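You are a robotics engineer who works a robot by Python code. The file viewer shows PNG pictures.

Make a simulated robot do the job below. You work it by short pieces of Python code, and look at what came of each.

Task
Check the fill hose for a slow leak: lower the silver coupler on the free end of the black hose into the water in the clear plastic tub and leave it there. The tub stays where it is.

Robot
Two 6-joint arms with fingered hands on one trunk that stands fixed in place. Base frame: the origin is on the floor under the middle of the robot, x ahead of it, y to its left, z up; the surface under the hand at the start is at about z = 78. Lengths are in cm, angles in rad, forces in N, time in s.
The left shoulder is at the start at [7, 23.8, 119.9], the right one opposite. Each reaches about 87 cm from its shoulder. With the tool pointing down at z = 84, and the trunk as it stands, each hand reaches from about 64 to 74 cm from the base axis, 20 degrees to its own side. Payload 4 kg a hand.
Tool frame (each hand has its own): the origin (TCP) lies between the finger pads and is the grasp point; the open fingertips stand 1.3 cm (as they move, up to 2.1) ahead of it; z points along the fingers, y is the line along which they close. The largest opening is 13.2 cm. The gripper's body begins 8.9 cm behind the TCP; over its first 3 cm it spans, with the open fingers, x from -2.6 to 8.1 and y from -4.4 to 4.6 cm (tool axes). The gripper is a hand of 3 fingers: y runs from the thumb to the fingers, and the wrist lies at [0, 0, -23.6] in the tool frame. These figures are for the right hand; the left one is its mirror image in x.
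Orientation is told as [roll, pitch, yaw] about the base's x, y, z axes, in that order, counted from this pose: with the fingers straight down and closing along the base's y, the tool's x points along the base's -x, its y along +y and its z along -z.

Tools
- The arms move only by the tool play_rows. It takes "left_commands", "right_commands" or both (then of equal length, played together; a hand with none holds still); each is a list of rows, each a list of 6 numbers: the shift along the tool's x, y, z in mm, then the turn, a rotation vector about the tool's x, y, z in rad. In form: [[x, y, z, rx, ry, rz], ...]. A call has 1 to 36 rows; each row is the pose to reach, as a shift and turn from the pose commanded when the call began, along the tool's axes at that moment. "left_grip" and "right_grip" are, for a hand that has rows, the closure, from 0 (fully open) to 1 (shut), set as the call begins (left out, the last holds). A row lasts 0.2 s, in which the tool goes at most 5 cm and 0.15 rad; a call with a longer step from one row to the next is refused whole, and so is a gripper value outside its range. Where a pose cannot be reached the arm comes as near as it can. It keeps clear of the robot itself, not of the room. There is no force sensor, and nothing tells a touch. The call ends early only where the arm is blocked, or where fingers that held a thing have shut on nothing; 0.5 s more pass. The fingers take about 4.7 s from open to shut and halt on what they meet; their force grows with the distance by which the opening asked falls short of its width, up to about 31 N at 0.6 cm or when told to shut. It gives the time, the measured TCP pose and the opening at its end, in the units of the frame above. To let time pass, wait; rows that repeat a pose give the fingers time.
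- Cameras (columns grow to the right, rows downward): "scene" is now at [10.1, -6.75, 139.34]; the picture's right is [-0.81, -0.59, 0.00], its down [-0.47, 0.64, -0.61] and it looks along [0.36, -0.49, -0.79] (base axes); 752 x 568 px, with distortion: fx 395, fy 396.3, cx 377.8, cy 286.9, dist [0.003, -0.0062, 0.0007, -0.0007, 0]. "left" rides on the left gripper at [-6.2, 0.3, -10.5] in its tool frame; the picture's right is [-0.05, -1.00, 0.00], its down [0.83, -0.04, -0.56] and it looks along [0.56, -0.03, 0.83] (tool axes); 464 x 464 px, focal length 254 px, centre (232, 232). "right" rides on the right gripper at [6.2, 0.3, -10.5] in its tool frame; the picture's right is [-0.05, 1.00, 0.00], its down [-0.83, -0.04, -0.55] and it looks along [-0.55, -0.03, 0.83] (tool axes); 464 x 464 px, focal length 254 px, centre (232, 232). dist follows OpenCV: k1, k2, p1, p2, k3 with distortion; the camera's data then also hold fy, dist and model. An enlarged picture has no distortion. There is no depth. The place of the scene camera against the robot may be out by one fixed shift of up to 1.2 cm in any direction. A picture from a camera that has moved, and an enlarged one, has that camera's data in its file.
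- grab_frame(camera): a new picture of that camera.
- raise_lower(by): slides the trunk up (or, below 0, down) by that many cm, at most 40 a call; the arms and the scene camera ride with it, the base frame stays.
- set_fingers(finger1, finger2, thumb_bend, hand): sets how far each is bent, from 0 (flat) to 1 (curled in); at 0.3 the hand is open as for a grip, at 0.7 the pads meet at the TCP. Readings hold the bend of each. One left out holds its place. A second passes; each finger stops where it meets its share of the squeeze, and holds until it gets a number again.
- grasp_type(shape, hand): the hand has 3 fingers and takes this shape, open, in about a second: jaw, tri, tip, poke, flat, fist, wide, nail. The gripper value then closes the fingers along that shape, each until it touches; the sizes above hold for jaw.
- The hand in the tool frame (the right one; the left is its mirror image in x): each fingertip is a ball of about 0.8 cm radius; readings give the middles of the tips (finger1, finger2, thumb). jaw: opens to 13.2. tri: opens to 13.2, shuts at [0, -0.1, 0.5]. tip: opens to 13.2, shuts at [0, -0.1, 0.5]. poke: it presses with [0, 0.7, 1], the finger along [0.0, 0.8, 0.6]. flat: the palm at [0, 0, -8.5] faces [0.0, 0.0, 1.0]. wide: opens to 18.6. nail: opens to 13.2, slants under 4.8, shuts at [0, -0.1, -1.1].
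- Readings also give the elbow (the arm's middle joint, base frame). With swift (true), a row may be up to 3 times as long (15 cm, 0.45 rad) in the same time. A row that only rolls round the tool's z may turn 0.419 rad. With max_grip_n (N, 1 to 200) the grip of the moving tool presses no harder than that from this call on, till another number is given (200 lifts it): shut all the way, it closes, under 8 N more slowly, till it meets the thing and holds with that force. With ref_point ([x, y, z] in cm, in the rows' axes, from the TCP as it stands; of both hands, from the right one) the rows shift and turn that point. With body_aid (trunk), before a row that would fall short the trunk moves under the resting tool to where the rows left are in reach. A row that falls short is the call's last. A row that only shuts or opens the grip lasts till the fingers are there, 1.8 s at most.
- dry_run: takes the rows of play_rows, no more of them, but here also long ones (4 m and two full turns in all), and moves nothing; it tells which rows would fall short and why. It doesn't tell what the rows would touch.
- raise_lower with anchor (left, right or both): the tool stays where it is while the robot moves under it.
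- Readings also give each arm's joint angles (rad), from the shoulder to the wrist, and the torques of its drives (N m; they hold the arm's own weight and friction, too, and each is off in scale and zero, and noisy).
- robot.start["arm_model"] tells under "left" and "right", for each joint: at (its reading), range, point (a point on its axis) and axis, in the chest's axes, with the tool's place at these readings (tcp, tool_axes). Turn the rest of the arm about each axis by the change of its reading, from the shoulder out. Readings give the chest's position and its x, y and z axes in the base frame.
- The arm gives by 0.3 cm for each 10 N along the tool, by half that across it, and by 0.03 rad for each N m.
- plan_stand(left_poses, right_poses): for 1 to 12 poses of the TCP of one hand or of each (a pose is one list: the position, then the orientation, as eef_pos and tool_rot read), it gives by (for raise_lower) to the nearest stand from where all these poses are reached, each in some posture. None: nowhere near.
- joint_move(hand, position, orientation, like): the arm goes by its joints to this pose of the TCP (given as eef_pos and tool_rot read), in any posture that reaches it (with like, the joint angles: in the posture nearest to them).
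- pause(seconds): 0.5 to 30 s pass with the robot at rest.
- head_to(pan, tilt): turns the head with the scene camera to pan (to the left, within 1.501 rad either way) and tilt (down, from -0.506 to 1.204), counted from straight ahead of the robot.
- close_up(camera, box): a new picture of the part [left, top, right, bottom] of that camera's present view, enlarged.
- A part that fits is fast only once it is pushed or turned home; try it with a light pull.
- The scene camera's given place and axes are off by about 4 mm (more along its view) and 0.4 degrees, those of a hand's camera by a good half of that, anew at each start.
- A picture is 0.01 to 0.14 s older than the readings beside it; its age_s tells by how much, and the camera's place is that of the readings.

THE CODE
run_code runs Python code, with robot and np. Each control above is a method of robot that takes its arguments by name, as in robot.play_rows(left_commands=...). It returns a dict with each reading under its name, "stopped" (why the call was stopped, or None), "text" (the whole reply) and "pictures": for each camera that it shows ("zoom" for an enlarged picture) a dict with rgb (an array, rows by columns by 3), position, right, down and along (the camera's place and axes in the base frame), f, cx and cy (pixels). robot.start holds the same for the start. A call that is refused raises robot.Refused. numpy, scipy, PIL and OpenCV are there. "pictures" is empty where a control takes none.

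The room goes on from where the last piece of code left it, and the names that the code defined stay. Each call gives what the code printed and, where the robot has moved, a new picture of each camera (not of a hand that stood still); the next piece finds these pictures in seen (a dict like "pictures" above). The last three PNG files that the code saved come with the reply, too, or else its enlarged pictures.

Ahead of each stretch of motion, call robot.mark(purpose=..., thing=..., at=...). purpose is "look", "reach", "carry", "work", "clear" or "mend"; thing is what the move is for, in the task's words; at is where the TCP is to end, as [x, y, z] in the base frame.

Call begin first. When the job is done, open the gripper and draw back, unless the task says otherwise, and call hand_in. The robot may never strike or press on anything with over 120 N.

Request:
begin()

```text
The code runs in /workdir/runs/start0.
time_s: 0.0
left_eef_pos: [31.3, 32.42, 106.9]
left_tool_rot: [-0.001, 0.0, 0.0]
left_width: 13.2
left_shape: jaw
left_bend: [0.3, 0.3, 0.3]
left_fingertips: [[-1.15, 7.42, 0.58], [1.19, 7.41, 0.54], [0.1, -7.5, 0.44]]
left_joint angles: [0.22, 2.103, 0.0, 2.424, -1.044, 1.339, -0.841]
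left_joint torques: [6.32, 8.71, -0.74, -3.57, -0.01, 0.07, -0.11]
left_elbow: [6.33, 51.47, 136.44]
right_eef_pos: [37.24, -49.23, 111.92]
right_tool_rot: [0.0, 0.0, 0.0]
right_width: 13.18
right_shape: jaw
right_bend: [0.3, 0.3, 0.3]
right_fingertips: [[1.23, 7.45, 0.51], [-1.16, 7.4, 0.51], [0.01, -7.49, 0.43]]
right_joint angles: [0.417, 1.658, 0.0, 1.876, -1.356, 1.941, 1.897]
right_joint torques: [6.89, 12.96, -1.35, -0.71, 0.01, -0.04, 0.02]
right_elbow: [8.87, -55.78, 123.82]
trunk travel left (down, up): [-64.4, 29.6]
chest position: [0.28, -0.07, 119.84]
chest axes: [[1.0, 0.0002, -0.0014], [-0.0002, 1.0, 0.0004], [0.0014, -0.0004, 1.0]]
head pan, tilt: [-0.937, 0.911]
at 0 s; pictures: scene, right, left
```

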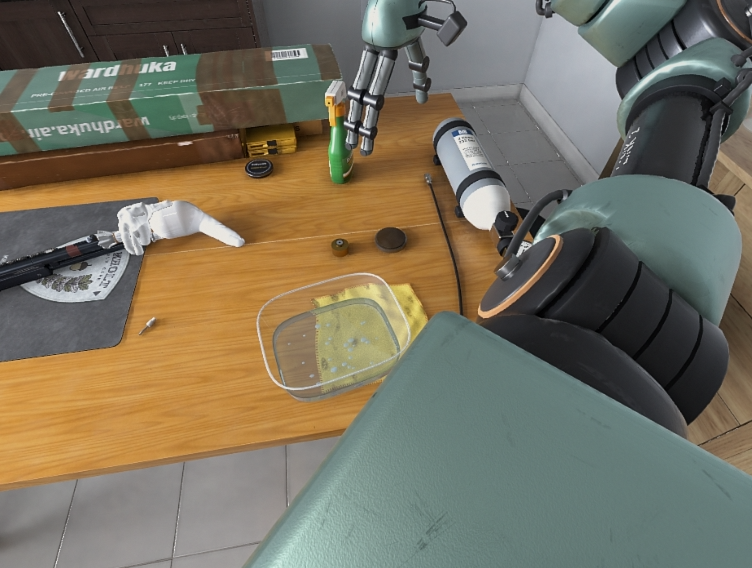

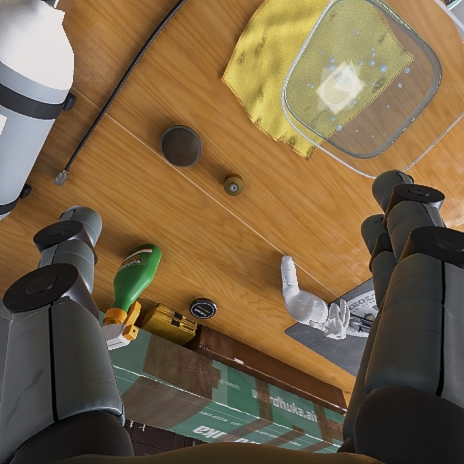

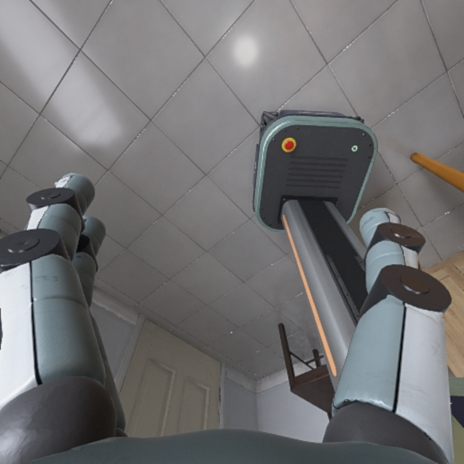

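```python
import numpy as np, cv2
from PIL import Image
S=robot.start
print(S.keys())
for k,p in S['pictures'].items():
    print(k,{a:(b if a!='rgb' else b.shape) for a,b in p.items()})
print(S['arm_model'])
def sv(p,name,scale=1):
    im=Image.fromarray(np.asarray(p['rgb']).astype(np.uint8))
    if scale!=1: im=im.resize((int(im.width*scale),int(im.height*scale)),Image.LANCZOS)
    im.save(name)
z1=robot.close_up(camera='scene',box=[380,140,540,340])['pictures']['zoom']
z2=robot.close_up(camera='right',box=[20,120,120,220])['pictures']['zoom']
z3=robot.close_up(camera='scene',box=[240,250,450,420])['pictures']['zoom']
for z in (z1,z2,z3): print({a:(b if a!='rgb' else b.shape) for a,b in z.items()})
sv(z1,'a.png');sv(z2,'b.png');sv(z3,'c.png')
```

```text
dict_keys(['stopped', 'text', 'time_s', 'left_eef_pos', 'left_tool_rot', 'left_width', 'left_shape', 'left_bend', 'left_fingertips', 'left_joint angles', 'left_joint torques', 'left_elbow', 'right_eef_pos', 'right_tool_rot', 'right_width', 'right_shape', 'right_bend', 'right_fingertips', 'right_joint angles', 'right_joint torques', 'right_elbow', 'trunk travel left (down, up)', 'chest position', 'chest axes', 'head pan, tilt', 'pictures', 'arm_model'])
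scene {'position': array([ 10.1 ,  -6.75, 139.34]), 'right': array([-0.8062, -0.5916,  0.0009]), 'down': array([-0.4681,  0.6371, -0.6124]), 'along': array([ 0.3617, -0.4941, -0.7906]), 'f': 395.0, 'cx': 377.8, 'cy': 286.9, 'fy': 396.3, 'dist': array([ 0.003 , -0.0062,  0.0007, -0.0007,  0.    ]), 'model': 'radial', 'age_s': 0.087, 'rgb': (568, 752, 3)}
right {'position': array([ 31.02, -48.81, 122.52]), 'right': array([ 0.0504,  0.9987, -0.0011]), 'down': array([ 0.8304, -0.0413,  0.5556]), 'along': array([ 0.5549, -0.0289, -0.8314]), 'f': 253.8, 'cx': 232.0, 'cy': 232.0, 'age_s': 0.076, 'rgb': (464, 464, 3)}
left {'position': array([ 37.49,  32.95, 117.28]), 'right': array([ 5.070e-02, -9.987e-01, -7.000e-04]), 'down': array([-0.8301, -0.0425,  0.5559]), 'along': array([-0.5552, -0.0277, -0.8313]), 'f': 253.8, 'cx': 232.0, 'cy': 232.0, 'age_s': 0.078, 'rgb': (464, 464, 3)}
{'left': {'at': [0.21974, 2.10382, 0.0, 2.42356, -1.04318, 1.33832, -0.8409], 'range': [[-1.15192, 2.96706], [-0.40143, 2.56563], [0.0, 0.0], [0.03491, 2.51327], [-2.86234, 2.86234], [-2.00713, 2.00713], [-3.00197, 3.00197]], 'point': [[6.84, 16.83, 0.05], [6.84, 23.81, 0.04], [5.77, 32.1, 4.81], [6.19, 51.43, 16.58], [15.49, 46.57, 15.74], [31.06, 32.65, 10.83], [31.07, 32.65, 5.33]], 'axis': [[0.0, -1.0, 0.0004], [0.9757, 0.0001, 0.2193], [0.0, 0.0, 0.0], [0.1889, 0.5078, -0.8405], [-0.7257, 0.6488, 0.2289], [0.6667, 0.7453, 0.0012], [-0.0019, 0.0001, 1.0]], 'slides': [False, False, False, False, False, False, False], 'tcp': [31.1, 32.65, -12.81], 'tool_axes': [[-1.0, -0.0001, -0.0019], [-0.0001, 1.0, -0.0001], [0.0019, -0.0001, -1.0]]}, 'right': {'at': [0.41696, 1.65841, 0.0, 1.87658, -1.35699, 1.94081, 1.8977], 'range': [[-1.15192, 2.96706], [-0.40143, 2.56563], [0.0, 0.0], [0.03491, 2.51327], [-2.86234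, 2.86234], [-2.00713, 2.00713], [-3.00197, 3.00197]], 'point': [[6.84, -16.74, 0.06], [6.84, -23.72, 0.06], [6.5, -33.3, 0.83], [8.43, -55.65, 3.85], [18.06, -55.47, 8.12], [36.98, -49.03, 15.91], [36.99, -49.04, 10.41]], 'axis': [[0.0, -1.0, 0.0004], [-0.9137, -0.0002, -0.4063], [0.0, 0.0, 0.0], [-0.4047, 0.0879, 0.9102], [0.8821, 0.2999, 0.3632], [-0.3215, 0.9469, -0.0012], [0.002, -0.0006, -1.0]], 'slides': [False, False, False, False, False, False, False], 'tcp': [37.03, -49.05, -7.73], 'tool_axes': [[-1.0, -0.0004, -0.002], [-0.0004, 1.0, -0.0006], [0.002, -0.0006, -1.0]]}}
{'position': array([ 10.1 ,  -6.75, 139.34]), 'right': array([-0.8062, -0.5916,  0.0009]), 'down': array([-0.4681,  0.6371, -0.6124]), 'along': array([ 0.3617, -0.4941, -0.7906]), 'f': 1122.9, 'cx': 141.9, 'cy': 416.7, 'age_s': 0.087, 'rgb': (567, 752, 3)}
{'position': array([ 31.02, -48.81, 122.52]), 'right': array([ 0.0504,  0.9987, -0.0011]), 'down': array([ 0.8304, -0.0413,  0.5556]), 'along': array([ 0.5549, -0.0289, -0.8314]), 'f': 1177.7, 'cx': 983.7, 'cy': 519.7, 'age_s': 0.076, 'rgb': (464, 464, 3)}
{'position': array([ 10.1 ,  -6.75, 139.34]), 'right': array([-0.8062, -0.5916,  0.0009]), 'down': array([-0.4681,  0.6371, -0.6124]), 'along': array([ 0.3617, -0.4941, -0.7906]), 'f': 1322.6, 'cx': 485.4, 'cy': 123.1, 'age_s': 0.087, 'rgb': (567, 752, 3)}
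at 0 s; pictures: a.png, b.png, c.png
```

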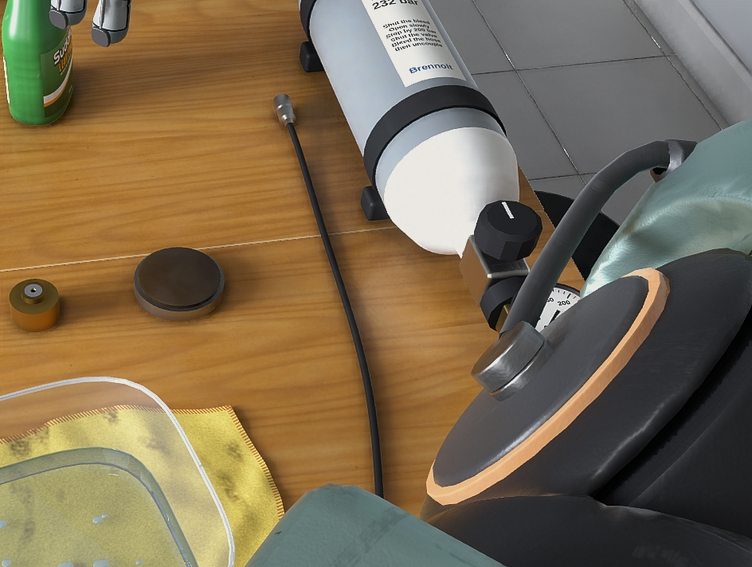

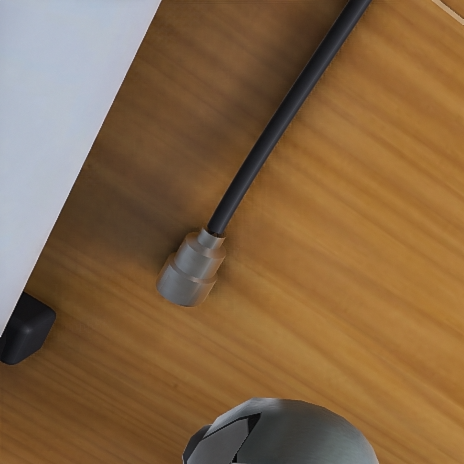

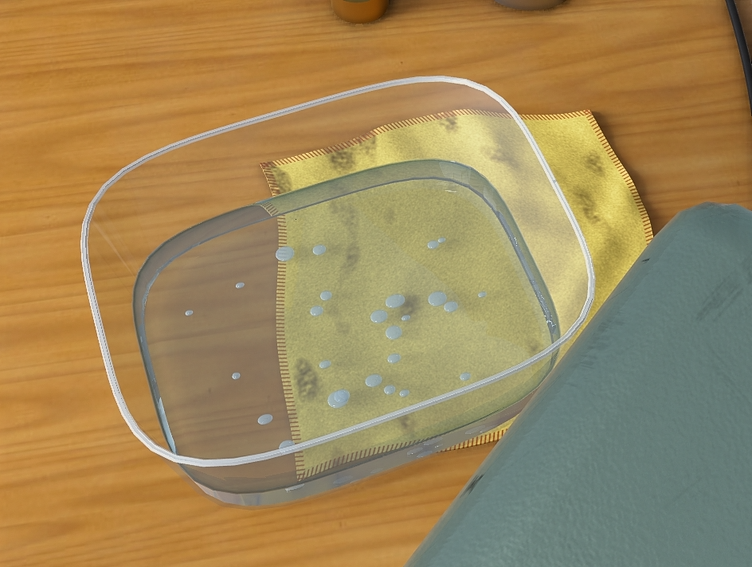

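```python
def ray(p,u,v):
    if 'dist' in p and p.get('dist') is not None:
        K=np.array([[p['f'],0,p['cx']],[0,p.get('fy',p['f']),p['cy']],[0,0,1]])
        x,y=cv2.undistortPoints(np.array([[[u,v]]],float),K,np.array(p['dist'],float))[0,0]
    else:
        x=(u-p['cx'])/p['f']; y=(v-p['cy'])/p.get('fy',p['f'])
    d=x*np.array(p['right'])+y*np.array(p['down'])+np.array(p['along'])
    return np.array(p['position'],float), d/np.linalg.norm(d)
def onz(p,u,v,z):
    o,d=ray(p,u,v); return o+d*(z-o[2])/d[2]
def proj(p,P):
    P=np.atleast_2d(np.array(P,float))-np.array(p['position'])
    x=P@np.array(p['right']);y=P@np.array(p['down']);z=P@np.array(p['along'])
    x=x/z;y=y/z
    if 'dist' in p and p.get('dist') is not None:
        k1,k2,p1,p2,k3=p['dist'];r2=x*x+y*y;s=1+k1*r2+k2*r2**2+k3*r2**3
        x,y=x*s+2*p1*x*y+p2*(r2+2*x*x), y*s+p1*(r2+2*y*y)+2*p2*x*y
    return np.stack([x*p['f']+p['cx'],y*p.get('fy',p['f'])+p['cy']],1)
def tri(*obs):
    A=np.zeros((3,3));b=np.zeros(3);R=[]
    for p,u,v in obs:
        o,d=ray(p,u,v);M=np.eye(3)-np.outer(d,d);A+=M;b+=M@o;R.append((o,d))
    X=np.linalg.solve(A,b)
    return X,[round(float(np.linalg.norm(np.cross(X-o,d))),2) for o,d in R]
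np.set_printoptions(precision=2,suppress=True)
sc=S['pictures']['scene'];rc=S['pictures']['right']
print('coupler',tri((z1,283,108),(z2,190,272)))
print('coupler neck',tri((z1,290,124),(z2,214,233)))
print('small',tri((z1,33,290),(rc,234,187)))
print('lid',tri((z1,179,277),(rc,180,146)))
print('finger',tri((sc,242,242),(rc,286,258)))
def ortho(p,z,x0=-10,x1=70,y0=-90,y1=0,res=10):
    # image: up = +x, left=+y
    xs=np.arange(x1,x0,-1/res);ys=np.arange(y1,y0,-1/res)
    X,Y=np.meshgrid(xs,ys,indexing='ij')
    P=np.stack([X.ravel(),Y.ravel(),np.full(X.size,z)],1)
    uv=proj(p,P).astype(np.float32)
    im=cv2.remap(np.asarray(p['rgb']).astype(np.uint8),uv[:,0].reshape(X.shape),uv[:,1].reshape(X.shape),cv2.INTER_CUBIC)
    im=np.ascontiguousarray(im)
    for x in range(int(np.ceil(x0/10)*10),int(x1)+1,10):
        r=int((x1-x)*res);cv2.line(im,(0,r),(im.shape[1],r),(0,255,255),1);cv2.putText(im,f'x{x}',(2,r-2),0,0.45,(255,255,255),1)
    for y in range(int(np.ceil(y0/10)*10),int(y1)+1,10):
        c=int((y1-y)*res);cv2.line(im,(c,0),(c,im.shape[0]),(0,255,255),1);cv2.putText(im,f'y{y}',(c+2,12),0,0.45,(255,255,255),1)
    return im
Image.fromarray(ortho(sc,78)).save('a.png');Image.fromarray(ortho(rc,78)).save('b.png')
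sv(rc,'c.png',2)
```

```text
coupler (array([ 48.35, -81.65,  77.05]), [0.83, 0.83])
coupler neck (array([ 46.7 , -79.99,  77.11]), [0.75, 0.75])
small (array([ 50.67, -49.29,  79.02]), [0.54, 0.54])
lid (array([ 43.31, -58.16,  77.68]), [0.76, 0.76])
finger (array([ 69.71, -38.16,  76.82]), [0.24, 0.24])
at 0 s; pictures: a.png, b.png, c.png
```

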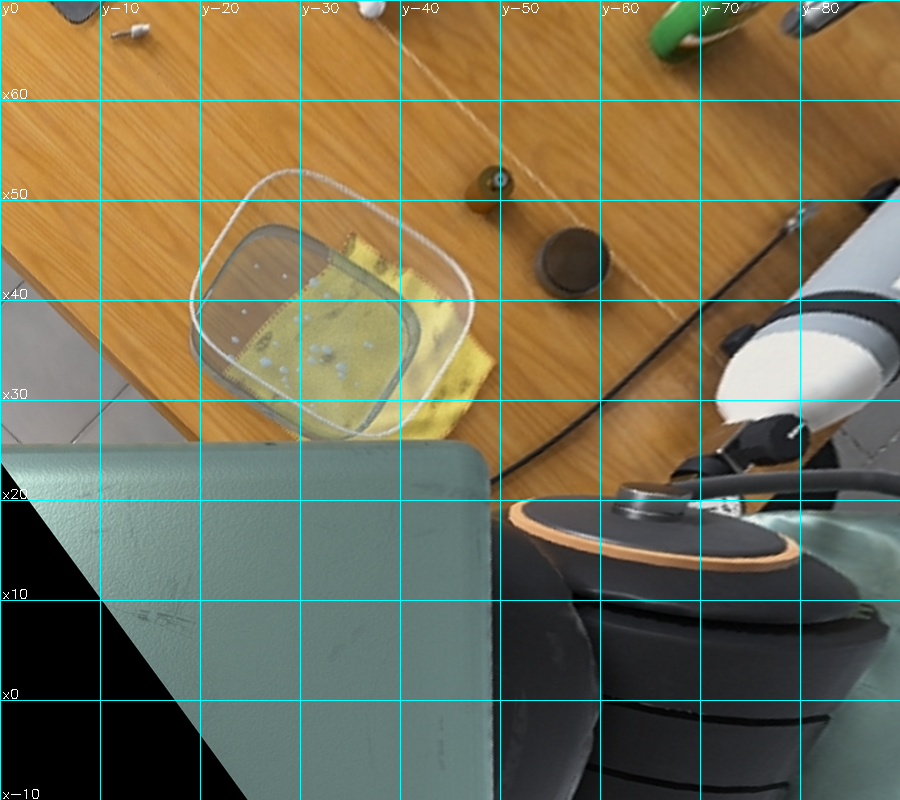

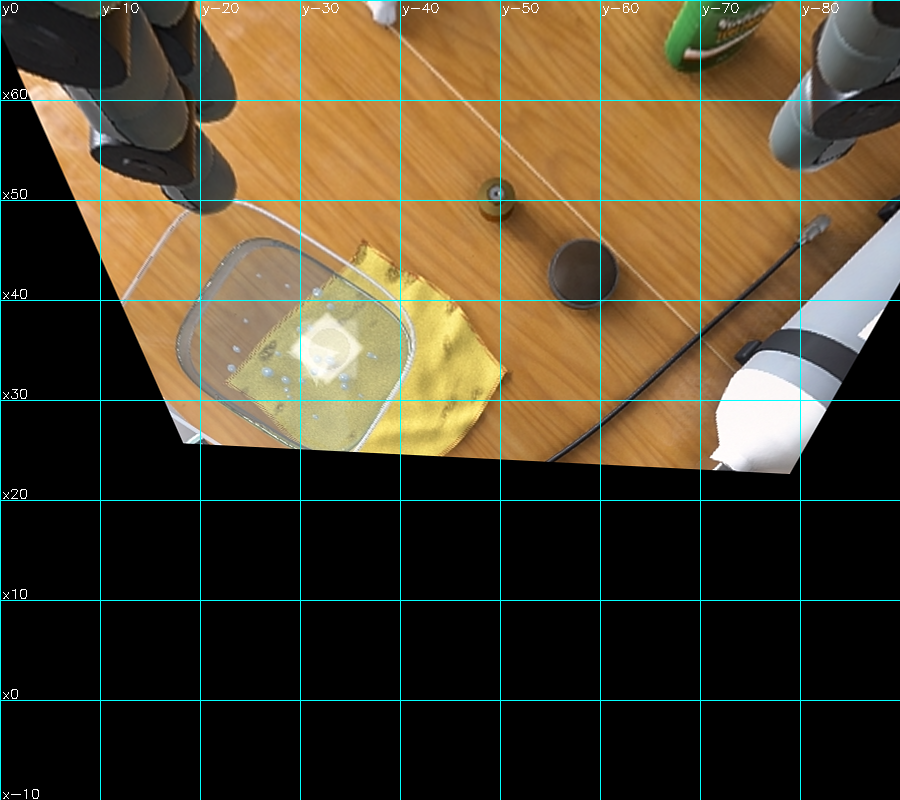

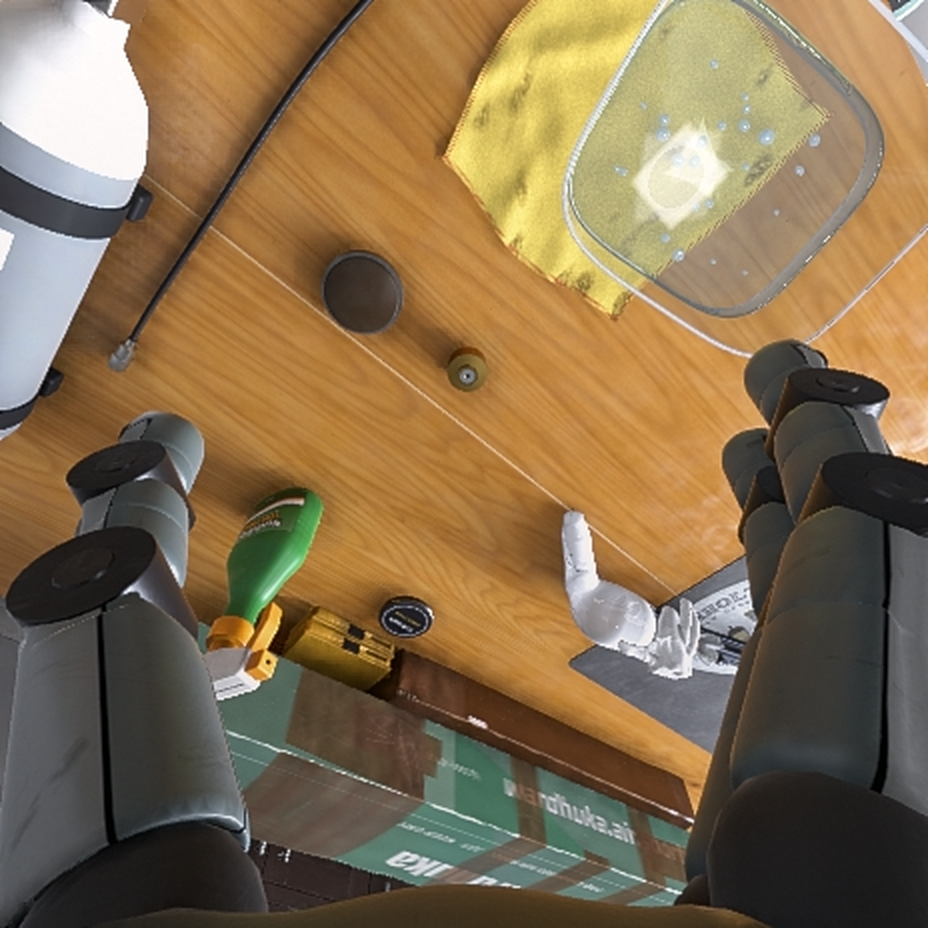

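```python
from scipy.spatial.transform import Rotation as Rot
R0=np.diag([-1.,1,-1])
def Rtool(rpy): return Rot.from_euler('xyz',rpy).as_matrix()@R0
def tips(r,h='right'): return np.array(r[h+'_eef_pos'])+np.array(r[h+'_fingertips'])@Rtool(r[h+'_tool_rot']).T
z4=robot.close_up(camera='scene',box=[325,70,455,168])['pictures']['zoom']
im=np.ascontiguousarray(z4['rgb']).astype(np.uint8).copy()
T=tips(S);print(T)
for P,(u,v) in zip(T,proj(z4,T)):
    rr=0.8*z4['f']/((P-z4['position'])@z4['along'])
    cv2.circle(im,(int(u),int(v)),int(rr),(255,0,0),1);print(u,v,rr)
Image.fromarray(im).save('a.png')
z5=robot.close_up(camera='right',box=[264,0,464,200])['pictures']['zoom']
sv(z5,'b.png',2)
z6=robot.close_up(camera='right',box=[0,0,200,200])['pictures']['zoom']
sv(z6,'c.png',2)
```

```text
[[ 36.01 -41.78 111.41]
 [ 38.4  -41.83 111.41]
 [ 37.23 -56.72 111.49]]
295.9004494864257 439.54936185215945 37.4656788148206
208.79939029130696 401.17311009922264 36.79472447823184
614.4841037649021 141.43630334244972 32.32196961896211
at 0 s; pictures: a.png, b.png, c.png
```

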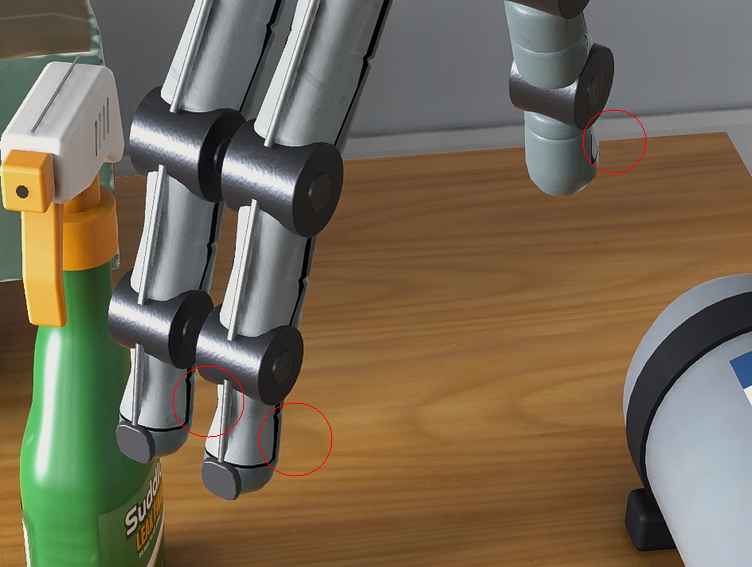

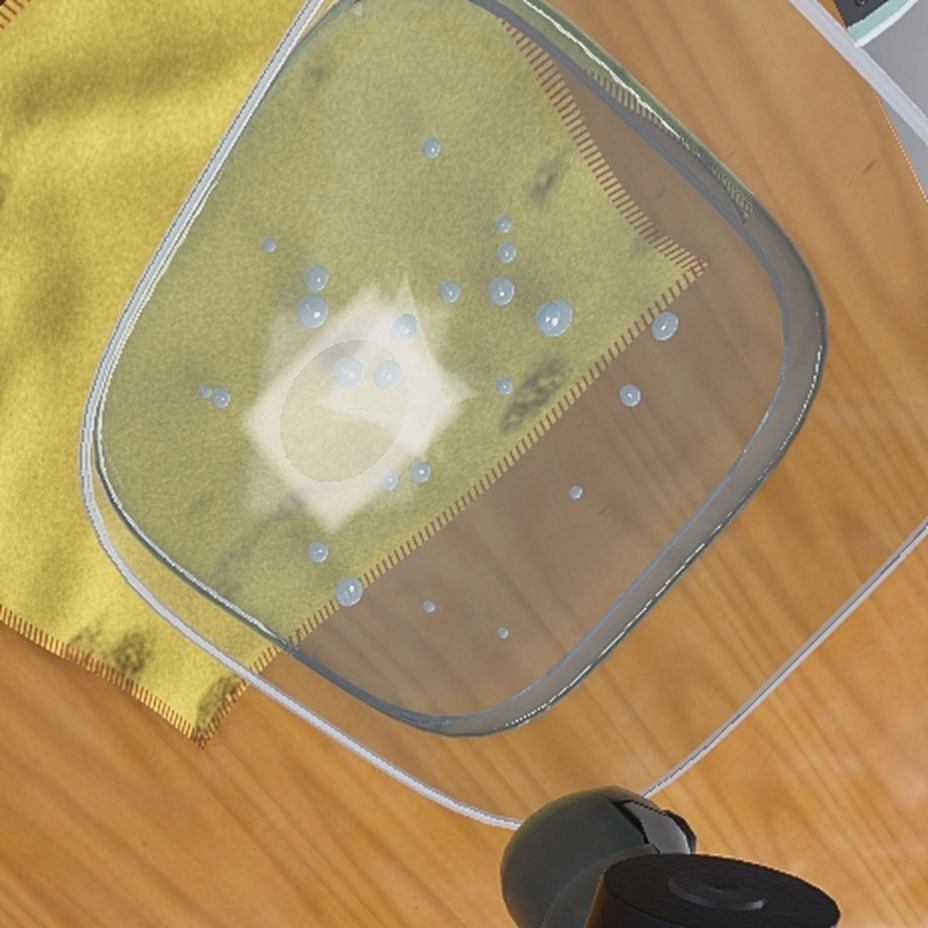

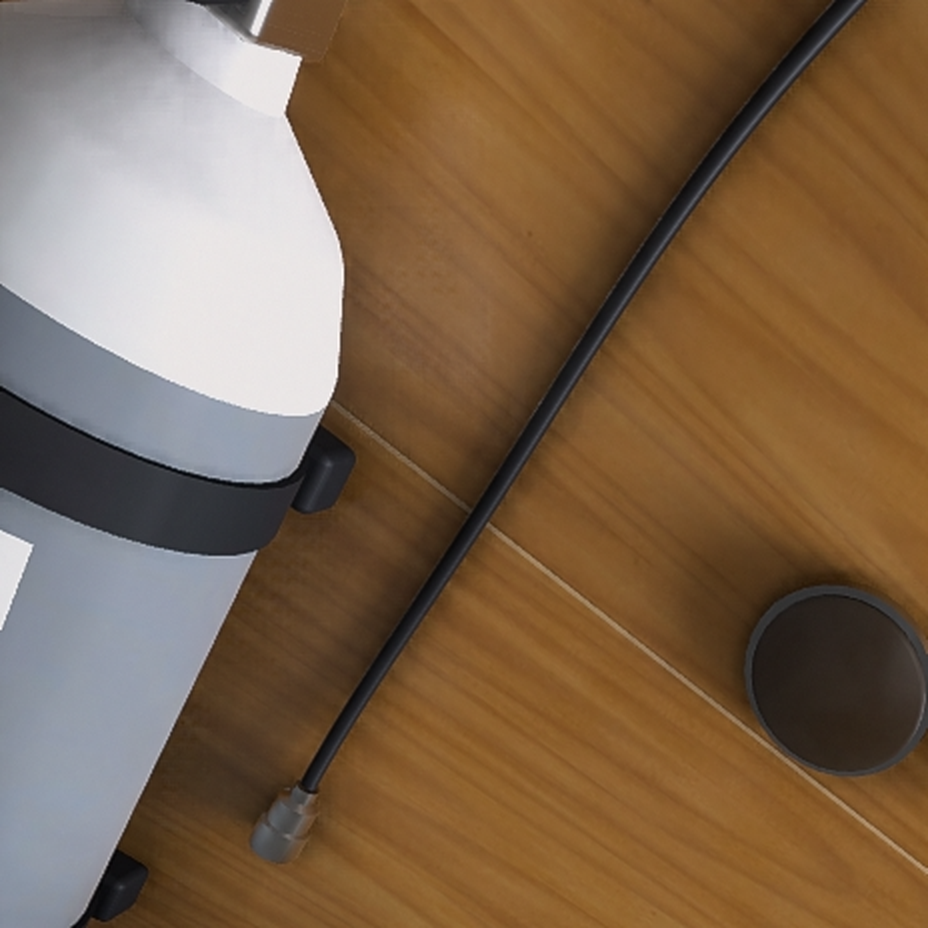

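```python
from scipy.optimize import least_squares
def adj(p,q):
    r=Rot.from_rotvec(q[3:6]).as_matrix()
    o=dict(p);o['position']=np.array(p['position'])+q[:3]
    for k in('right','down','along'):o[k]=r@np.array(p[k])
    return o
h=lambda u,v:((u+.5)/2-.5,(v+.5)/2-.5)
pairs=[ # scene obs, hand obs, name
((z1,290,124),(z2,214,233),'neck'),
((z1,33,290),(rc,*h(467,376)),'small top'),
((z3,260,163),(z5,*h(203,748)),'cloth corner a'),
((z3,297,480),(z5,*h(710,265)),'cloth corner b'),
((z3,590,110),(rc,*h(443,157)),'cloth corner c'),
((z3,189,313),(z5,*h(503,633)),'bub'),
((z3,240,285),(z5,*h(429,606)),'bub'),
((z3,236,376),(z5,*h(576,492)),'bub'),
((z3,265,419),(z5,*h(630,395)),'bub'),
((z3,339,398),(z5,*h(554,317)),'bub'),
((z3,284,254),(z5,*h(348,591)),'bub'),
((z3,320,250),(z5,*h(318,552)),'bub'),
((z3,464,377),(z5,*h(431,148)),'bub'),
((z3,482,295),(z5,*h(268,245)),'bub'),
((z3,433,245),(z5,*h(221,399)),'bub'),
((z3,403,394),(z5,*h(503,224)),'bub'),
((z1,179,277),(rc,*h(362,292)),'lid'),
]
tipobs=np.array([[243,461],[157,424],[559,164]])
def resid(q):
    r=[]
    for (a,ua,va),(b,ub,vb),n in pairs:
        o1,d1=ray(adj(a,q[:6]),ua,va);o2,d2=ray(adj(b,q[6:]),ub,vb)
        nn=np.cross(d1,d2);r.append((o1-o2)@nn/np.linalg.norm(nn)/0.08)
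    r+=list(((proj(adj(z4,q[:6]),T)-tipobs)/5).ravel())
    r+=list(q[:3]/0.8)+list(q[3:6]/0.005)+list(q[6:9]/0.2)+list(q[9:]/0.003)
    return np.array(r)
f=least_squares(resid,np.zeros(12));q=f.x
print(q[:3],q[3:6]*57.3,q[6:9],q[9:]*57.3,f.fun)
qs,qh=q[:6],q[6:]
for (a,ua,va),(b,ub,vb),n in pairs: print(n,tri((adj(a,qs),ua,va),(adj(b,qh),ub,vb)))
```

```text
[-0.65 -0.45  0.66] [ 0.08  0.06 -0.48] [0.02 0.01 0.03] [-0.08 -0.03  0.13] [-1.15  0.23  0.12  0.52 -0.01 -0.38 -0.1  -0.32 -0.23 -0.27  0.48 -0.85
  0.15 -0.35 -0.87  0.19  2.89 -0.15  0.26 -0.12  0.04  0.39 -0.49 -0.82
 -0.56  0.83  0.27  0.19 -1.67  0.12  0.06  0.16 -0.49 -0.16  0.76]
neck (array([ 45.91, -79.96,  77.86]), [0.05, 0.05])
small top (array([ 49.83, -49.58,  80.14]), [0.01, 0.01])
cloth corner a (array([ 46.35, -36.13,  77.83]), [0.0, 0.0])
cloth corner b (array([ 31.71, -22.58,  78.61]), [0.02, 0.02])
cloth corner c (array([ 32.97, -50.63,  77.82]), [0.0, 0.0])
bub (array([ 42.34, -26.2 ,  78.74]), [0.02, 0.02])
bub (array([ 41.3 , -29.04,  78.75]), [0.0, 0.0])
bub (array([ 37.85, -24.93,  78.74]), [0.01, 0.01])
bub (array([ 35.07, -24.02,  78.75]), [0.01, 0.01])
bub (array([ 32.81, -27.06,  78.75]), [0.01, 0.01])
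bub (array([ 40.7 , -31.93,  78.65]), [0.02, 0.02])
bub (array([ 39.31, -33.24,  78.7 ]), [0.03, 0.03])
bub (array([ 28.43, -31.76,  78.58]), [0.01, 0.01])
bub (array([ 30.52, -36.19,  78.56]), [0.01, 0.01])
bub (array([ 34.54, -37.14,  78.62]), [0.03, 0.03])
bub (array([ 30.36, -29.18,  78.6 ]), [0.01, 0.01])
lid (array([ 42.44, -58.07,  78.89]), [0.12, 0.12])
at 0 s; pictures: none, as the robot has not moved
```

```python
Z3=adj(z3,qs);Z5=adj(z5,qh);Z6=adj(z6,qh);Z1=adj(z1,qs);Z2=adj(z2,qh);SC=adj(sc,qs);RC=adj(rc,qh)
rim_s=[(84,240),(95,203),(130,167),(200,136),(300,106),(400,82),(445,79),(490,92),(520,122),(560,195),(585,250),(592,290),(580,325),(545,355),(450,397),(350,432),(260,458),(205,464),(165,453),(130,420),(105,355),(90,295)]
rim_h=[h(*p) for p in [(315,5),(250,110),(170,240),(110,350),(85,440),(92,515),(135,585),(240,668),(350,745),(450,806),(510,825),(660,785),(760,692),(850,603),(920,530),(800,5),(860,68),(922,135)]]
def sefit(obs,x0):
    def res(x):
        cx,cy,z,a,b,th,n=x;r=[]
        for p,pts in obs:
            for u,v in pts:
                P=onz(p,u,v,z)[:2]-[cx,cy]
                l=np.array([np.cos(th)*P[0]+np.sin(th)*P[1],-np.sin(th)*P[0]+np.cos(th)*P[1]])
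                r.append(((abs(l[0]/a)**n+abs(l[1]/b)**n)**(1/n)-1)*np.linalg.norm(l))
        return r
    f=least_squares(res,x0);print(f.x,np.abs(f.fun).max());return f.x
rim=sefit([(Z3,rim_s),(Z5,rim_h)],[34,-30,87,12,10,1,4])
wat_s=[(134,300),(145,262),(185,228),(260,202),(350,172),(420,159),(470,166),(500,195),(535,270),(557,330),(548,375),(500,407),(400,448),(300,484),(245,492),(200,480),(172,450),(150,380)]
wat_h=[h(*p) for p in [(545,5),(650,95),(750,195),(812,275),(827,340),(800,430),(720,535),(620,650),(540,718),(470,737),(400,718),(300,655),(200,585),(120,510),(100,440)]]
wat=sefit([(Z3,wat_s),(Z5,wat_h)],[34,-30,81,12,10,1,4])
hp=[h(*p) for p in [(850,0),(780,82),(715,160),(655,245),(600,330),(545,415),(485,510),(430,595),(375,675),(335,738),(309,787)]]
H=np.array([onz(Z6,u,v,78.05) for u,v in hp]);print(H)
print([onz(Z1,u,v,78.05) for u,v in [(379,495),(375,430),(364,370),(347,305),(326,240),(306,175),(291,125)]])
print('coupler',onz(Z2,214,233,78.3),onz(Z2,180,292,78.4))
print('coupler width',np.linalg.norm(onz(Z2,160,272,78.4)-onz(Z2,210,296,78.4)))
print('hose width',np.linalg.norm(onz(Z2,282,102,78)-onz(Z2,299,113,78)))
print('feet',onz(Z6,*h(353,470),77.7),onz(Z6,*h(330,512),77.7),onz(Z6,*h(146,885),77.7))
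print('tank label/knob',tri((Z1,374,190),(Z6,*h(325,465))))
```

```text
[ 35.04 -30.42  86.19  11.32   9.08   0.99   3.98] 0.1379538587427898
[ 35.02 -30.35  80.65  10.14   8.09   1.     4.06] 0.17809248186688695
[[ 23.96 -54.98  78.05]
 [ 25.63 -57.29  78.05]
 [ 27.32 -59.57  78.05]
 [ 29.28 -61.88  78.05]
 [ 31.39 -64.18  78.05]
 [ 33.65 -66.65  78.05]
 [ 36.38 -69.57  78.05]
 [ 39.01 -72.44  78.05]
 [ 41.67 -75.47  78.05]
 [ 43.91 -77.9   78.05]
 [ 45.76 -79.69  78.05]]
[array([ 20.83, -49.89,  78.05]), array([ 23.63, -54.51,  78.05]), array([ 26.88, -58.83,  78.05]), array([ 31.04, -63.73,  78.05]), array([ 35.88, -68.94,  78.05]), array([ 41.17, -74.76,  78.05]), array([ 45.62, -79.69,  78.05])]
coupler [ 45.8  -79.63  78.3 ] [ 48.11 -81.93  78.4 ]
coupler width 1.9048755426146495
hose width 0.6368783453513274
feet [ 34.98 -73.83  77.7 ] [ 36.22 -75.14  77.7 ] [ 49.68 -88.41  77.7 ]
tank label/knob (array([ 34.39, -72.75,  81.25]), [0.12, 0.12])
at 0 s; pictures: none, as the robot has not moved
```

```python
robot.mark(purpose="look",thing="black hose and clear plastic tub",at=S['right_eef_pos'])
r=robot.head_to(pan=-0.45,tilt=1.15)
print(r['text'])
for k,p in r['pictures'].items():
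    print(k,{a:(b if a!='rgb' else b.shape) for a,b in p.items()})
```

```text
time_s: 1.3
left_eef_pos: [31.33, 32.41, 106.89]
left_tool_rot: [0.001, 0.002, 0.0]
left_width: 13.2
left_shape: jaw
left_bend: [0.3, 0.3, 0.3]
left_fingertips: [[-1.15, 7.42, 0.58], [1.19, 7.41, 0.54], [0.1, -7.5, 0.44]]
left_joint angles: [0.216, 2.11, 0.0, 2.423, -1.04, 1.333, -0.843]
left_joint torques: [6.59, 8.73, -0.74, -3.58, -0.03, 0.07, -0.09]
left_elbow: [6.63, 51.36, 136.45]
right_eef_pos: [37.24, -49.25, 111.94]
right_tool_rot: [0.0, 0.002, 0.0]
right_width: 13.18
right_shape: jaw
right_bend: [0.3, 0.3, 0.3]
right_fingertips: [[1.23, 7.45, 0.51], [-1.16, 7.4, 0.51], [0.01, -7.49, 0.43]]
right_joint angles: [0.407, 1.672, 0.0, 1.874, -1.347, 1.929, 1.894]
right_joint torques: [6.98, 13.18, -1.21, -0.46, 0.01, 0.0, 0.01]
right_elbow: [8.72, -55.72, 123.95]
trunk travel left (down, up): [-64.4, 29.6]
chest position: [0.28, -0.08, 119.84]
chest axes: [[1.0, 0.0, -0.0014], [0.0, 1.0, 0.0004], [0.0014, -0.0004, 1.0]]
head pan, tilt: [-0.452, 1.15]
at 1 s; pictures: scene
```

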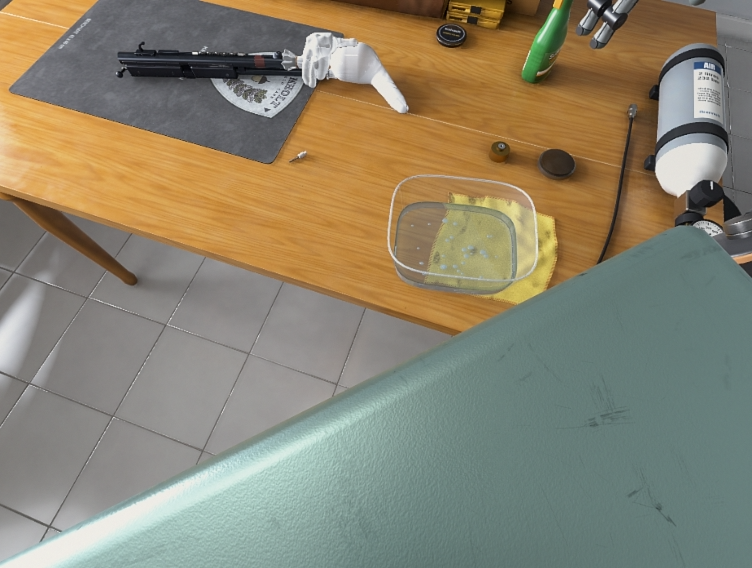

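```python
sc2=seen['scene'];print({a:(b if a!='rgb' else b.shape) for a,b in sc2.items()})
Image.fromarray(ortho(adj(sc2,qs),77.8,x0=0,x1=80,y0=-100,y1=-10)).save('a.png')
z7=robot.close_up(camera='scene',box=[570,150,752,290])['pictures']['zoom'];sv(z7,'b.png')
z8=robot.close_up(camera='scene',box=[375,165,565,310])['pictures']['zoom'];sv(z8,'c.png')
for pos,yaw in [([40,-73.5,79],-0.84),([38,-71.3,79],-0.84),([43,-77,79],-0.84)]:
    print(robot.plan_stand(right_poses=[pos+[0,0,yaw]])['text'])
```

```text
{'position': array([ 11.03,  -2.89, 137.56]), 'right': array([-0.44, -0.9 ,  0.  ]), 'down': array([-0.82,  0.4 , -0.41]), 'along': array([ 0.37, -0.18, -0.91]), 'f': 395.0, 'cx': 377.8, 'cy': 286.9, 'fy': 396.3, 'dist': array([ 0.  , -0.01,  0.  , -0.  ,  0.  ]), 'model': 'radial', 'age_s': 0.086, 'rgb': (568, 752, 3)}
by: -10.0
by: -10.0
by: None
at 1 s; pictures: scene, a.png, b.png, c.png
```

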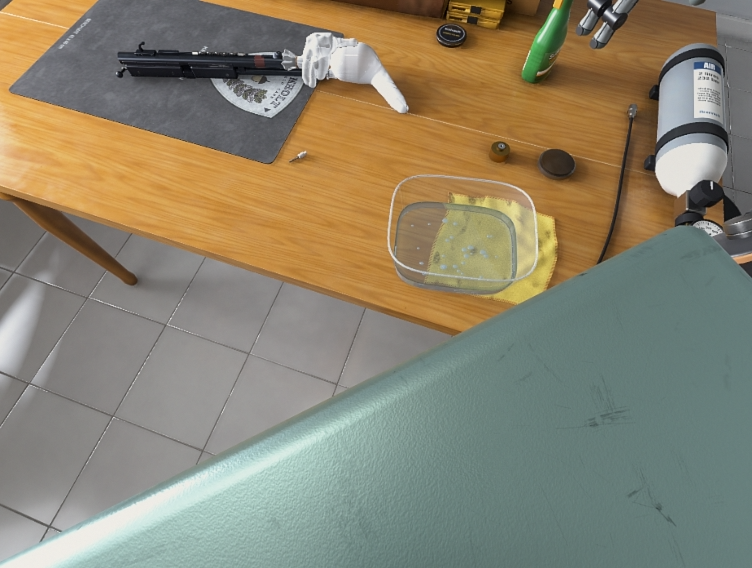

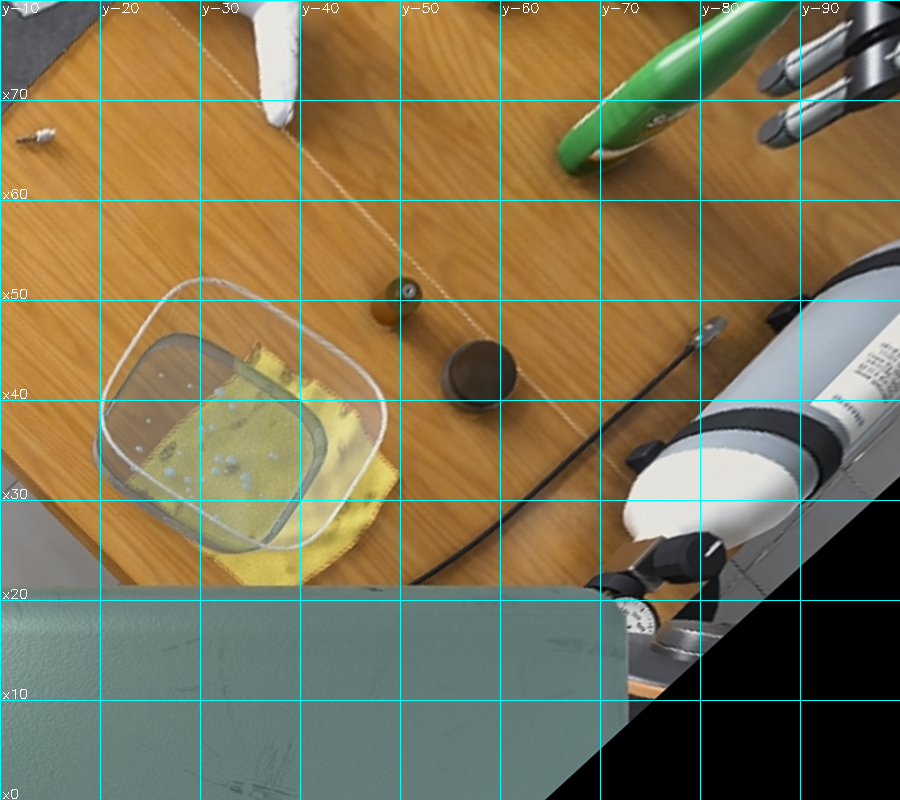

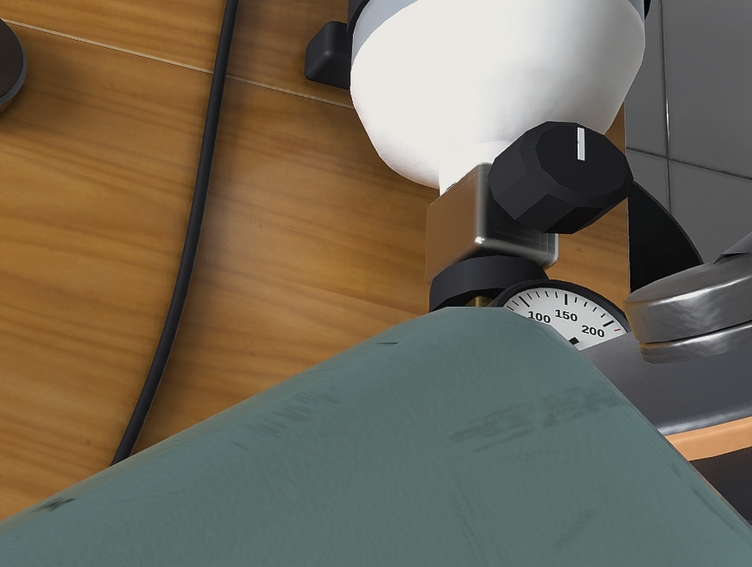

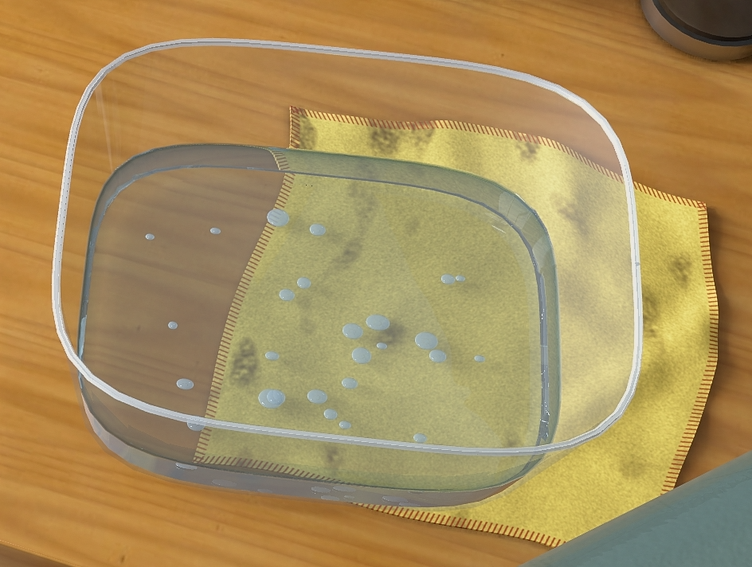

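```python
z9=robot.close_up(camera='scene',box=[570,30,752,210])['pictures']['zoom'];sv(z9,'a.png')
Z9=adj(z9,qs)
sil=[(Z6,*h(255,556)),(Z6,*h(170,740)),(Z6,*h(95,895)),(Z6,*h(322,425)),(Z1,316,52),(Z1,364,148),(Z1,441,2),(Z1,477,88),(Z2,160,2),(Z2,24,292)]
def res(x):
    n0,z,th,r=x
    a=np.array([np.cos(th),np.sin(th),0]);n=np.array([-np.sin(th),np.cos(th),0])
    c=np.array([35,-82,z])+n*n0;o_=[]
    for p,u,v in sil:
        o,d=ray(p,u,v);m=np.cross(a,d);m/=np.linalg.norm(m);o_.append(abs((o-c)@m)-r)
    return o_+[(z-r-78.3)*0.05]
f=least_squares(res,[0,84,-0.78,6]);print(f.x,f.fun)
n0,tz,tth,tr=f.x
ta=np.array([np.cos(tth),np.sin(tth),0]);tn=np.array([-np.sin(tth),np.cos(tth),0]);tc=np.array([35,-82,tz])+tn*n0
L=np.r_[0,np.cumsum(np.linalg.norm(np.diff(H,axis=0),axis=1))]
for P,l in zip(H,L[-1]-L): print(P,'behind neck %.1f along %.1f gap %.1f'%(l,(P-tc)@ta,(P-tc)@tn-tr))
for u,v in [(337,385),(343,265),(288,112),(300,60),(330,58),(345,0)]:
    o,d=ray(Z6,*h(u,v));m=np.cross(ta,d);m/=np.linalg.norm(m)
    s=np.linalg.lstsq(np.stack([ta,-d],1),o-tc,rcond=None)[0]
    print('profile along %.1f r %.1f'%(s[0],abs((o-tc)@m)))
im=Image.fromarray(np.asarray(sc['rgb']).astype(np.uint8)).crop((320,0,480,165)).resize((800,825),Image.LANCZOS);im.save('b.png')
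```

```text
[ 1.37 84.24 -0.79  5.08] [-0.06  0.02  0.02  0.02  0.25 -0.2   0.41 -0.41 -0.07  0.02  0.04]
[ 23.96 -54.98  78.05] behind neck 33.0 along -26.9 gap 4.9
[ 25.63 -57.29  78.05] behind neck 30.1 along -24.1 gap 4.4
[ 27.32 -59.57  78.05] behind neck 27.3 along -21.3 gap 4.0
[ 29.28 -61.88  78.05] behind neck 24.3 along -18.3 gap 3.7
[ 31.39 -64.18  78.05] behind neck 21.1 along -15.1 gap 3.6
[ 33.65 -66.65  78.05] behind neck 17.8 along -11.8 gap 3.5
[ 36.38 -69.57  78.05] behind neck 13.8 along -7.8 gap 3.3
[ 39.01 -72.44  78.05] behind neck 9.9 along -3.9 gap 3.1
[ 41.67 -75.47  78.05] behind neck 5.9 along 0.1 gap 2.9
[ 43.91 -77.9   78.05] behind neck 2.6 along 3.4 gap 2.7
[ 45.76 -79.69  78.05] behind neck 0.0 along 6.0 gap 2.8
profile along -9.8 r 5.0
profile along -12.9 r 4.0
profile along -15.3 r 1.8
profile along -16.6 r 1.6
profile along -17.1 r 2.1
profile along -18.4 r 2.0
at 1 s; pictures: a.png, b.png
```

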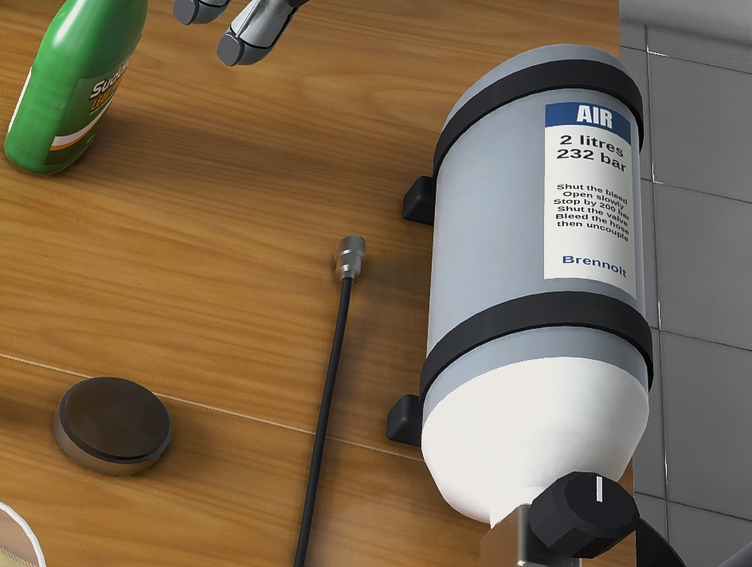

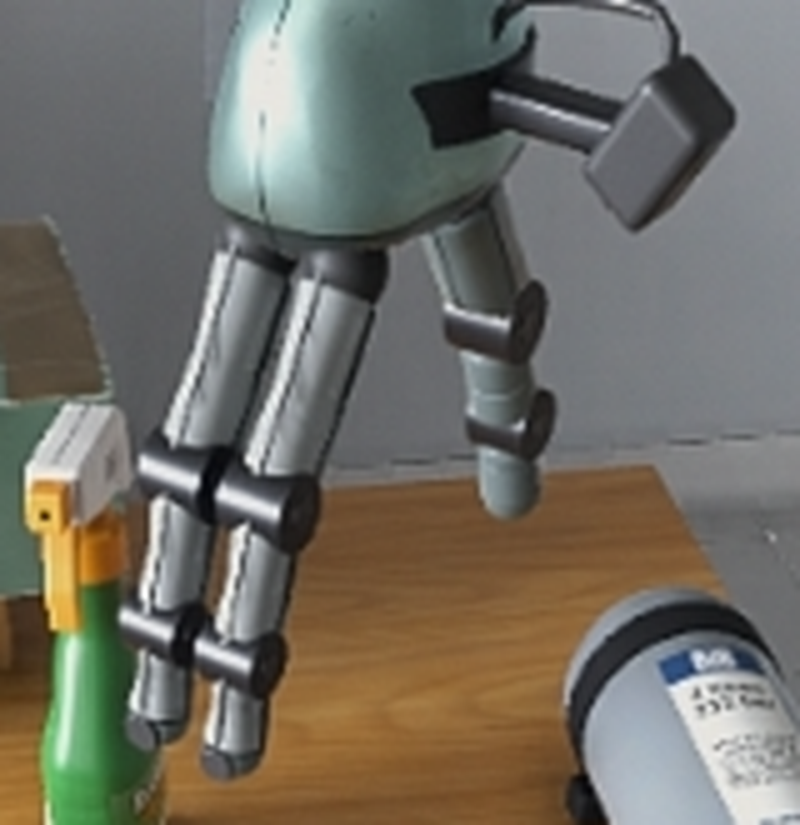

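```python
sil=[(Z6,*h(255,556)),(Z6,*h(170,740)),(Z6,*h(95,895)),(Z6,*h(322,425)),(Z1,316,52),(Z1,364,148),(Z2,160,2),(Z2,24,292),(Z9,433,220),(Z9,428,320),(Z9,643,180),(Z9,648,290)]
f=least_squares(res,[0,84,-0.78,6],loss='soft_l1',f_scale=0.05);print(f.x,f.fun)
n0,tz,tth,tr=f.x
ta=np.array([np.cos(tth),np.sin(tth),0]);tn=np.array([-np.sin(tth),np.cos(tth),0]);tc=np.array([35,-82,tz])+tn*n0
for P,l in zip(H,L[-1]-L): print(P,'behind neck %.1f along %.1f gap %.1f'%(l,(P-tc)@ta,(P-tc)@tn-tr))
for u,v in [(337,385),(341,325),(343,265),(318,190),(288,112),(300,60),(330,58),(345,0)]:
    o,d=ray(Z6,*h(u,v));m=np.cross(ta,d);m/=np.linalg.norm(m)
    s=np.linalg.lstsq(np.stack([ta,-d],1),o-tc,rcond=None)[0]
    print('profile along %.1f r %.1f'%(s[0],abs((o-tc)@m)))
from scipy.interpolate import CubicSpline, PchipInterpolator
cur={'p':np.array(S['right_eef_pos'],float),'R':Rtool(S['right_tool_rot'])}
def rows_of(poses):
    return [list(map(float,np.r_[cur['R'].T@(p-cur['p'])*10,Rot.from_matrix(cur['R'].T@R).as_rotvec()])) for p,R in poses]
def ease(n):
    t=np.arange(1,n+1)/n; return t*t*(3-2*t)
def bez(ctrl,s):
    c=[np.array(x,float) for x in ctrl]
    while len(c)>1: c=[a*(1-s)+b*s for a,b in zip(c[:-1],c[1:])]
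    return c[0]
def rpy_of(R): return Rot.from_matrix(R@R0).as_euler('xyz')
def path(ctrl,n):
    c=[np.r_[cur['p'],rpy_of(cur['R'])]]+ctrl
    return [(x[:3],Rtool(x[3:])) for x in (bez(c,s) for s in ease(n))]
def show(r):
    for k in ('stopped','time_s','right_eef_pos','right_tool_rot','right_width','right_bend','right_fingertips','right_joint angles','right_joint torques','right_elbow','chest position'): print(k,r.get(k))
def play(poses,**kw):
    global last
    last=robot.play_rows(right_commands=rows_of(poses),**kw)
    if last['stopped'] is None: cur['p'],cur['R']=poses[-1]
    else: cur['p'],cur['R']=np.array(last['right_eef_pos']),Rtool(last['right_tool_rot']);print(last['text'])
    show(last);return last
P1=path([[34,-59,108,0,0,-0.5],[31.9,-64.7,102,0,0,-0.83],[31.9,-64.7,86,0,0,-0.83]],20)
print(robot.dry_run(right_commands=rows_of(P1))['text'])
test=[(np.array(x[:3],float),Rtool(x[3:])) for x in [[31.9,-64.7,86,0,0,-0.83],[31.9,-64.7,79,0,0,-0.83],[34,-62,98,0,0,-0.6],[32,-52,108,0,0,0.4],[30,-40,108,0,0,1.0],[28,-42,95,0,0.4,1.0],[26,-44,88,0,0.2,1.0]]]
print(robot.dry_run(right_commands=rows_of(test))['text'])
```

```text
[ 0.48 82.19 -0.78  5.19] [-0.02  0.03 -0.01  0.09 -0.03 -0.43 -0.03  0.    0.07  0.03 -0.02  0.02
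 -0.07]
[ 23.96 -54.98  78.05] behind neck 33.0 along -26.9 gap 5.8
[ 25.63 -57.29  78.05] behind neck 30.1 along -24.0 gap 5.3
[ 27.32 -59.57  78.05] behind neck 27.3 along -21.2 gap 4.9
[ 29.28 -61.88  78.05] behind neck 24.3 along -18.2 gap 4.6
[ 31.39 -64.18  78.05] behind neck 21.1 along -15.1 gap 4.5
[ 33.65 -66.65  78.05] behind neck 17.8 along -11.8 gap 4.3
[ 36.38 -69.57  78.05] behind neck 13.8 along -7.8 gap 4.1
[ 39.01 -72.44  78.05] behind neck 9.9 along -3.9 gap 3.9
[ 41.67 -75.47  78.05] behind neck 5.9 along 0.1 gap 3.7
[ 43.91 -77.9   78.05] behind neck 2.6 along 3.4 gap 3.5
[ 45.76 -79.69  78.05] behind neck 0.0 along 6.0 gap 3.5
profile along -8.9 r 5.2
profile along -10.6 r 4.7
profile along -12.1 r 4.2
profile along -13.5 r 3.0
profile along -14.7 r 1.8
profile along -16.0 r 1.6
profile along -16.6 r 2.2
profile along -18.0 r 2.0
right hand would fall short: row 2, 3, 4, 5, 6, 7, 8, 9, 10, 11, 12, 13, 14, 15, 16, 17, 18, 19, 20 (row 2: joint 5 at its end (1 is at the shoulder); short by 0.5 cm and 0.017 rad; the last pose is in reach with the trunk moved by 15.0 cm; with body_aid the robot looks for a place from which the rows are in reach)
right fingertips at the last pose, as now bent (base frame): [[36.5, -58.7, 85.6], [38.1, -60.5, 85.6], [26.3, -69.6, 85.7]]
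right hand would fall short: row 1, 2, 3, 4, 5, 6, 7 (row 1: joint 5 at its end (1 is at the shoulder); short by 30.3 cm and 0.82 rad; the last pose is in reach with the trunk moved by 15.0 cm; with body_aid the robot looks for a place from which the rows are in reach)
right fingertips at the last pose, as now bent (base frame): [[19.0, -41.0, 87.8], [20.3, -39.0, 87.4], [32.2, -48.0, 87.7]]
at 1 s; pictures: scene
```

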